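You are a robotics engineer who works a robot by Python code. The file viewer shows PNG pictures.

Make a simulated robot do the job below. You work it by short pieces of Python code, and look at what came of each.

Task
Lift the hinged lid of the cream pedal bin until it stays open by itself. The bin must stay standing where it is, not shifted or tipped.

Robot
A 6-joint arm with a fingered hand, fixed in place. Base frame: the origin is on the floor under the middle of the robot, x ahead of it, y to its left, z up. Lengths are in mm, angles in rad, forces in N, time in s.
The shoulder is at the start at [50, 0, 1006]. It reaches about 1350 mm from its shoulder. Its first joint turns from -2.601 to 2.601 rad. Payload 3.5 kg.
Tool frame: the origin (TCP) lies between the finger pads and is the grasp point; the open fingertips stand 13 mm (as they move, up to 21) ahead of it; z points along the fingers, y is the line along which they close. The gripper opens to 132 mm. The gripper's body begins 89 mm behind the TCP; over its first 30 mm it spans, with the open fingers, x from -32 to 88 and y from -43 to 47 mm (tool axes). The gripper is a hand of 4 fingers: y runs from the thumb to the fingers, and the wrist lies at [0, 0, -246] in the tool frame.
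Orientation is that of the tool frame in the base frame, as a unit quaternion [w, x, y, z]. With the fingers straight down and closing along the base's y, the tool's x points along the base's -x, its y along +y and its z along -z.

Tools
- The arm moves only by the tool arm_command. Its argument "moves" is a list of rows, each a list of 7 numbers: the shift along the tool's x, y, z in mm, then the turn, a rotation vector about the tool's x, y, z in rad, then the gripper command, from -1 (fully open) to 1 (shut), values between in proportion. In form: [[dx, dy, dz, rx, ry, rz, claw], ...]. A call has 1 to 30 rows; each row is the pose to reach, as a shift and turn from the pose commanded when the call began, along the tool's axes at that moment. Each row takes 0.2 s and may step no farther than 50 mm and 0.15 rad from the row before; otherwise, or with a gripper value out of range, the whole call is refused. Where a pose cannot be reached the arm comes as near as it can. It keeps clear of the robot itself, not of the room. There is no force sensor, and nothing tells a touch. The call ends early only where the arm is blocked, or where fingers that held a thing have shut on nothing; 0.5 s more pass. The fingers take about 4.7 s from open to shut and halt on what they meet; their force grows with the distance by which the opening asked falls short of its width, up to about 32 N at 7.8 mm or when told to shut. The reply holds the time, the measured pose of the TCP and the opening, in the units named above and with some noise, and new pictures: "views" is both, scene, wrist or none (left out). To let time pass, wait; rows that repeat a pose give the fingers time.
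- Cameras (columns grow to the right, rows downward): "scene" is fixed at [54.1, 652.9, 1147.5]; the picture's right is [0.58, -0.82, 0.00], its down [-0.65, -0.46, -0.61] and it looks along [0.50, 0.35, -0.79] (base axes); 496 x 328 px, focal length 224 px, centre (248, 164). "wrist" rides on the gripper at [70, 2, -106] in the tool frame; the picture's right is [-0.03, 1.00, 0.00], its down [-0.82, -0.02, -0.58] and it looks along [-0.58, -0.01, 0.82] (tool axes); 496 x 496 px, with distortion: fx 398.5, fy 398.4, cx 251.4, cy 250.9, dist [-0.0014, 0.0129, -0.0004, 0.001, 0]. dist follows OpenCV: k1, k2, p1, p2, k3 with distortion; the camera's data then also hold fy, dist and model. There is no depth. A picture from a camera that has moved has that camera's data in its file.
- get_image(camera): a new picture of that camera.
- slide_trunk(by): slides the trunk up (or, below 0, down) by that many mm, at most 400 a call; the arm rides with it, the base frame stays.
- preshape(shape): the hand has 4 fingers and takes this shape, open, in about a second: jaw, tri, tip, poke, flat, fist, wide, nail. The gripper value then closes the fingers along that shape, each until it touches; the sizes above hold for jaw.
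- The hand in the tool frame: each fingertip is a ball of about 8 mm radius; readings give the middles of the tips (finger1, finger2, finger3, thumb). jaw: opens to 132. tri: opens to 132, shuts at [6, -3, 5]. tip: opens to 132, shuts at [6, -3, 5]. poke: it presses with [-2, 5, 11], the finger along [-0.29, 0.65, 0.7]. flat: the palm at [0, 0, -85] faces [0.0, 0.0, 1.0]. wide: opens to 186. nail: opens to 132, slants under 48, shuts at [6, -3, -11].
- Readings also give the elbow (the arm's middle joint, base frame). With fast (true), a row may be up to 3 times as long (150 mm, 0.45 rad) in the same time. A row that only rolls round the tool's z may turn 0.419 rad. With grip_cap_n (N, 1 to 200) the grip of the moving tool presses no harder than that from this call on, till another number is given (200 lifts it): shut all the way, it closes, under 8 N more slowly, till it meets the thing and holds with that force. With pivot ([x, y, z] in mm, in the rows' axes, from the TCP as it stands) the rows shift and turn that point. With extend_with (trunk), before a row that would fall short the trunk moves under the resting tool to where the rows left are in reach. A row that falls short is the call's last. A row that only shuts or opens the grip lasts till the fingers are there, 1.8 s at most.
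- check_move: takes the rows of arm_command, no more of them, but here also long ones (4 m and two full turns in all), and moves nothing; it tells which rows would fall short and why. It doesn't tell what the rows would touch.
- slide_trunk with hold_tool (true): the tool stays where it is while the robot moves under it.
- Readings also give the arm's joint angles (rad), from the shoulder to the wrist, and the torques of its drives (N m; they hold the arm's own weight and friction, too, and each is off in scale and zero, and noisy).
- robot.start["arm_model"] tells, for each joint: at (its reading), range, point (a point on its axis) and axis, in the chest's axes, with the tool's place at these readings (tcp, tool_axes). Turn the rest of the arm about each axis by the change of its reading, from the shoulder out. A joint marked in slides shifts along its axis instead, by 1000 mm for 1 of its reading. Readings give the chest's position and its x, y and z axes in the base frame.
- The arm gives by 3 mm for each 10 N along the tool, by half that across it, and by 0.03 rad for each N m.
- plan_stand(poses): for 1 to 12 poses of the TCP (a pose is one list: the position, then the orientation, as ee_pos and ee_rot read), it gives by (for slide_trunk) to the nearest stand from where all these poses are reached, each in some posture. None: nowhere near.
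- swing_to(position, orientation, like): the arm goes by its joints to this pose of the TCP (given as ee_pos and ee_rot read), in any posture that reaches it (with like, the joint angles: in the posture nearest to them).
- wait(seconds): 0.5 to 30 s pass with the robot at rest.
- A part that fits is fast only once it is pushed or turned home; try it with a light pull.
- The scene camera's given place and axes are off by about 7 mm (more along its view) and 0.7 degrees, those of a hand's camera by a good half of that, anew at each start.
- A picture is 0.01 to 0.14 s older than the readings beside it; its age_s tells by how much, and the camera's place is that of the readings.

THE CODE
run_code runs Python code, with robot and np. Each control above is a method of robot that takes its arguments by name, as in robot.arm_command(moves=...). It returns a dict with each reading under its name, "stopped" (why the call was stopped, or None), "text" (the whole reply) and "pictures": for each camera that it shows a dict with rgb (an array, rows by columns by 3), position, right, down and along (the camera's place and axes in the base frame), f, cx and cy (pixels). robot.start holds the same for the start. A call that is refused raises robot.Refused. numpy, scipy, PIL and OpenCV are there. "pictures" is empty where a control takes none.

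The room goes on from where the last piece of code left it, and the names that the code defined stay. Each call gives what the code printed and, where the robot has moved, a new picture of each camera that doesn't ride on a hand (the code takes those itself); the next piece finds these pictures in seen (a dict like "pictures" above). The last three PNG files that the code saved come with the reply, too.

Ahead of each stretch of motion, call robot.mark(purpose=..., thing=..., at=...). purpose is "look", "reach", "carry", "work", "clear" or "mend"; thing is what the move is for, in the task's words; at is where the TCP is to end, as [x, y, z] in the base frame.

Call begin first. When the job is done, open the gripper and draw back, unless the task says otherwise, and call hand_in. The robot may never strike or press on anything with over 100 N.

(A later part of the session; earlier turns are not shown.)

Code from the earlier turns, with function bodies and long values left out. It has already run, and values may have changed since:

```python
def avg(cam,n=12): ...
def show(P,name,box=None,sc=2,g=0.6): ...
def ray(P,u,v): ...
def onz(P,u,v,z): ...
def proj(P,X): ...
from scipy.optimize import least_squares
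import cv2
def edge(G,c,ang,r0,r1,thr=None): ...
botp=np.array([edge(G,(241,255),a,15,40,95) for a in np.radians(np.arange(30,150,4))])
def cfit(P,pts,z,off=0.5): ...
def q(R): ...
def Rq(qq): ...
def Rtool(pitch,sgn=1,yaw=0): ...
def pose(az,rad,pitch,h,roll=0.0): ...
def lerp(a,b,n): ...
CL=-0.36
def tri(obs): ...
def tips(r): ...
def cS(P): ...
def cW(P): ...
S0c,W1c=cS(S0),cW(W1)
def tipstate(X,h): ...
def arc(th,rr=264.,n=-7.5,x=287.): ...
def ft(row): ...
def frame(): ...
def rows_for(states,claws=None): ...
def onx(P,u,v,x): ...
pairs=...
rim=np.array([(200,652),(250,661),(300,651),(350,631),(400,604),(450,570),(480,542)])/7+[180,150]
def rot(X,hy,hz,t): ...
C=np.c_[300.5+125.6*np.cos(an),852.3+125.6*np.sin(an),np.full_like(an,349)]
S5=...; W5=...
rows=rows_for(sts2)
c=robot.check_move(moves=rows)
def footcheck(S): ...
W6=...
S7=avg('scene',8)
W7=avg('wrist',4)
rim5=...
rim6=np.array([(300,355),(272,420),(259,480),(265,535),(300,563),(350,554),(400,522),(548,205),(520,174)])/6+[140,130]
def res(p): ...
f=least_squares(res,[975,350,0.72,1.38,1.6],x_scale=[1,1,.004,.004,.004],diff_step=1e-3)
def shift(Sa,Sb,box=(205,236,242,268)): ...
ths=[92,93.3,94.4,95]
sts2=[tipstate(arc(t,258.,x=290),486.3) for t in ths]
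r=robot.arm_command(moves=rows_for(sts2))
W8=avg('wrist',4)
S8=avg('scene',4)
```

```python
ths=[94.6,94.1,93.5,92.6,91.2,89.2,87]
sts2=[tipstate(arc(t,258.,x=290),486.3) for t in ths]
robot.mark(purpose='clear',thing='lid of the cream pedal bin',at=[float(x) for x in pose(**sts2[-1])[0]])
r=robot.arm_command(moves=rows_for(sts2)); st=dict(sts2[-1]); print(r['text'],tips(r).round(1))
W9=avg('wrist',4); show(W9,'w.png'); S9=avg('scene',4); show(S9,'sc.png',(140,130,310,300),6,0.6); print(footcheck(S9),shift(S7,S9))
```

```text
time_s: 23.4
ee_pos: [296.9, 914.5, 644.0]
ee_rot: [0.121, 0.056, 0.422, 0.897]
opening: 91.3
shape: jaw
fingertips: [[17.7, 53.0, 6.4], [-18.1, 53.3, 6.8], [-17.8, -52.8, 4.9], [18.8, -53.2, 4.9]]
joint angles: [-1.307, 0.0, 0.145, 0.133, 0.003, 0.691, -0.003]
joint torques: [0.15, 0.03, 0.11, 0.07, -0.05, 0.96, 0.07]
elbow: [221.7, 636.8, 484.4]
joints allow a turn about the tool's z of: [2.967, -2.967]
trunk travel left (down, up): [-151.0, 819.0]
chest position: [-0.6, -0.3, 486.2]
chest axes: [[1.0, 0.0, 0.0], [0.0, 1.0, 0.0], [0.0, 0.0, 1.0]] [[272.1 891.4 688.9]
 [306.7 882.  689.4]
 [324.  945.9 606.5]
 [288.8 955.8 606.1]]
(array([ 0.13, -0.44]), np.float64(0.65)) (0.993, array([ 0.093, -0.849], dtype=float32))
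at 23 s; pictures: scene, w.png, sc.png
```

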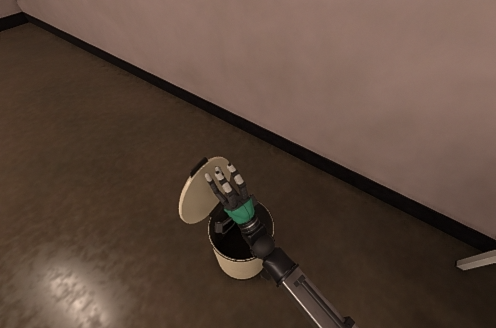

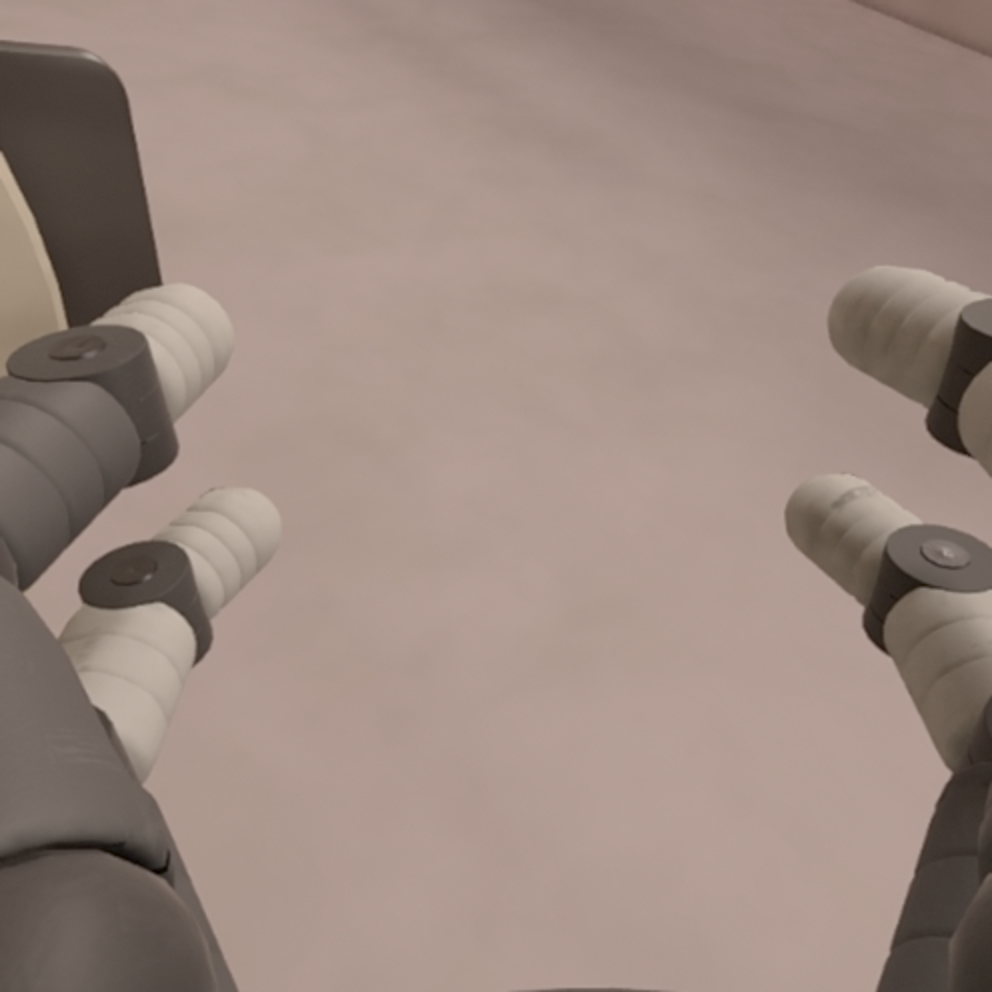

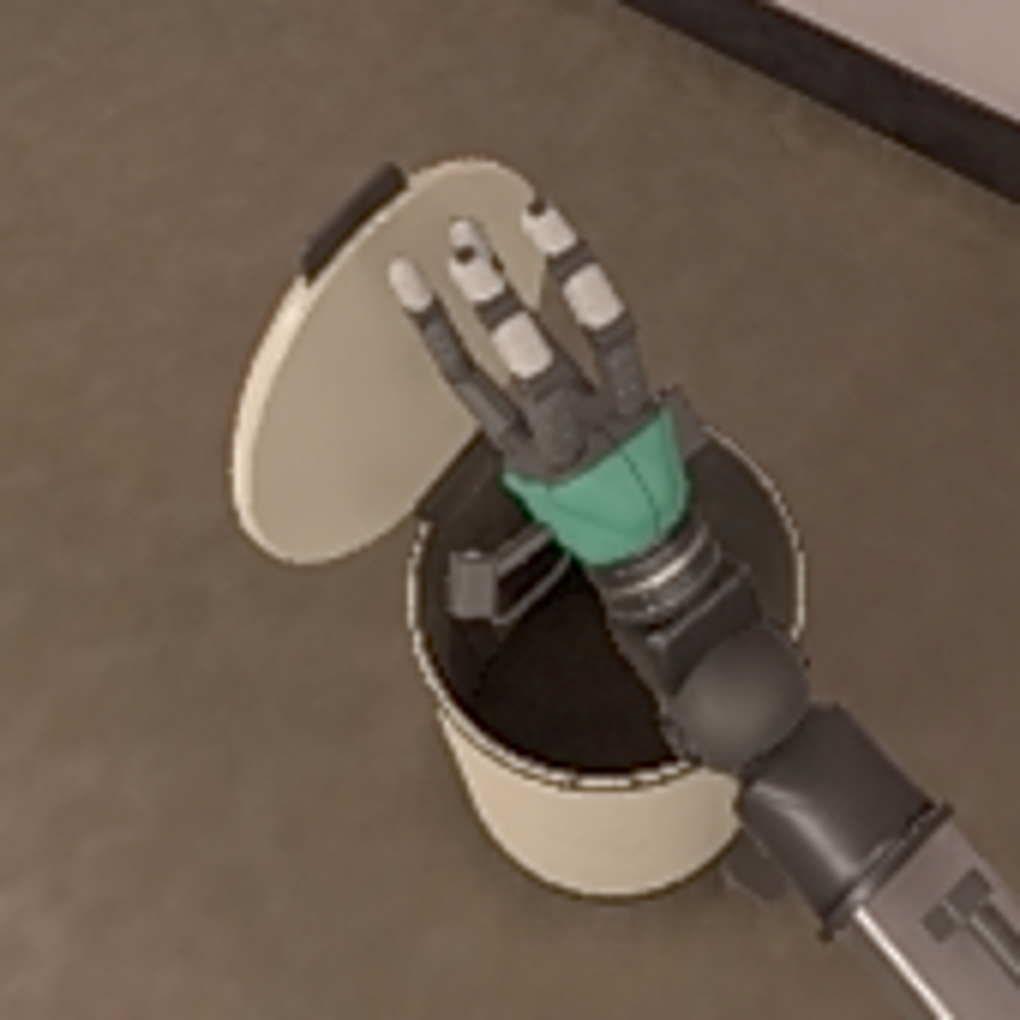

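```python
goal=dict(st); goal['rad']=500.
sts,t=lerp(st,goal,10)
rows=rows_for(sts,[float(x) for x in CL+(-1-CL)*np.minimum(1,np.arange(0,10)/7)])
robot.mark(purpose='clear',thing='lid of the cream pedal bin',at=[float(x) for x in pose(**goal)[0]])
r=robot.arm_command(moves=rows); st=goal; print(r['text'])
Sa=avg('scene',6)
robot.wait(seconds=2)
Sb=avg('scene',6); show(Sb,'sc.png',(140,130,310,300),6,0.6)
print('lid',shift(S9,Sa,(172,150,200,228)),shift(Sa,Sb,(172,150,235,200)),'bin',shift(S7,Sb))
b=np.array([edge(Sb['rgb'][...,0],(241,255),a,15,28,95) for a in np.radians(np.arange(30,150,4))])
print(cfit(S0c,botp[3:],0),cfit(S0c,b[3:],0))
```

```text
time_s: 25.7
ee_pos: [231.6, 664.4, 643.1]
ee_rot: [0.119, 0.056, 0.422, 0.897]
opening: 132.0
shape: jaw
fingertips: [[18.5, 74.5, 4.3], [-17.7, 73.7, 4.9], [-18.1, -73.5, 5.5], [19.9, -73.5, 5.5]]
joint angles: [-1.304, 0.0, 0.014, 0.005, 0.0, 0.691, 0.002]
joint torques: [0.22, 0.04, 0.56, 0.43, -0.04, 0.81, 0.08]
elbow: [153.2, 384.7, 489.0]
joints allow a turn about the tool's z of: [2.967, -2.967]
trunk travel left (down, up): [-151.0, 819.0]
chest position: [-0.6, -0.3, 486.2]
chest axes: [[1.0, 0.0, 0.0], [0.0, 1.0, 0.0], [0.0, 0.0, 1.0]]
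lid (0.998, array([ 0.03 , -0.047], dtype=float32)) (1.0, array([-0.003,  0.006], dtype=float32)) bin (0.993, array([ 0.086, -0.891], dtype=float32))
(array([305.9, 858. , 124.3]), np.float64(0.26)) (array([308. , 858.1, 124.1]), np.float64(0.24))
at 28 s; pictures: scene, sc.png
```

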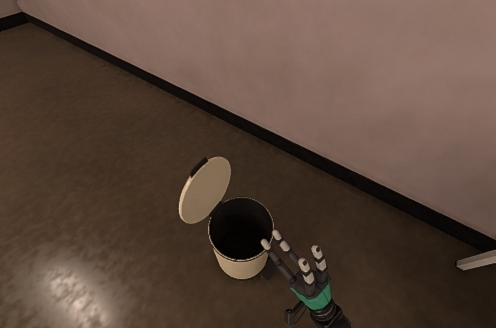

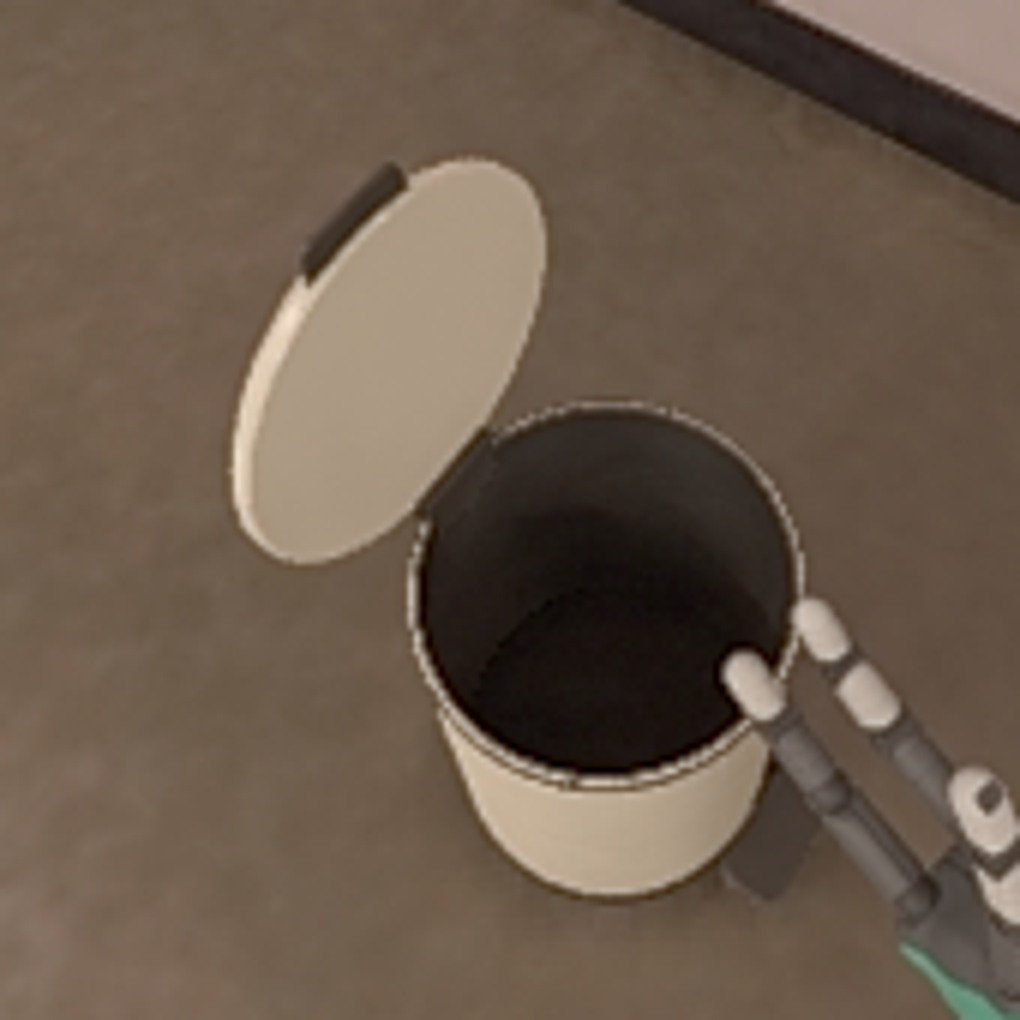

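Request:
hand_in()

```text
Handed in.
```

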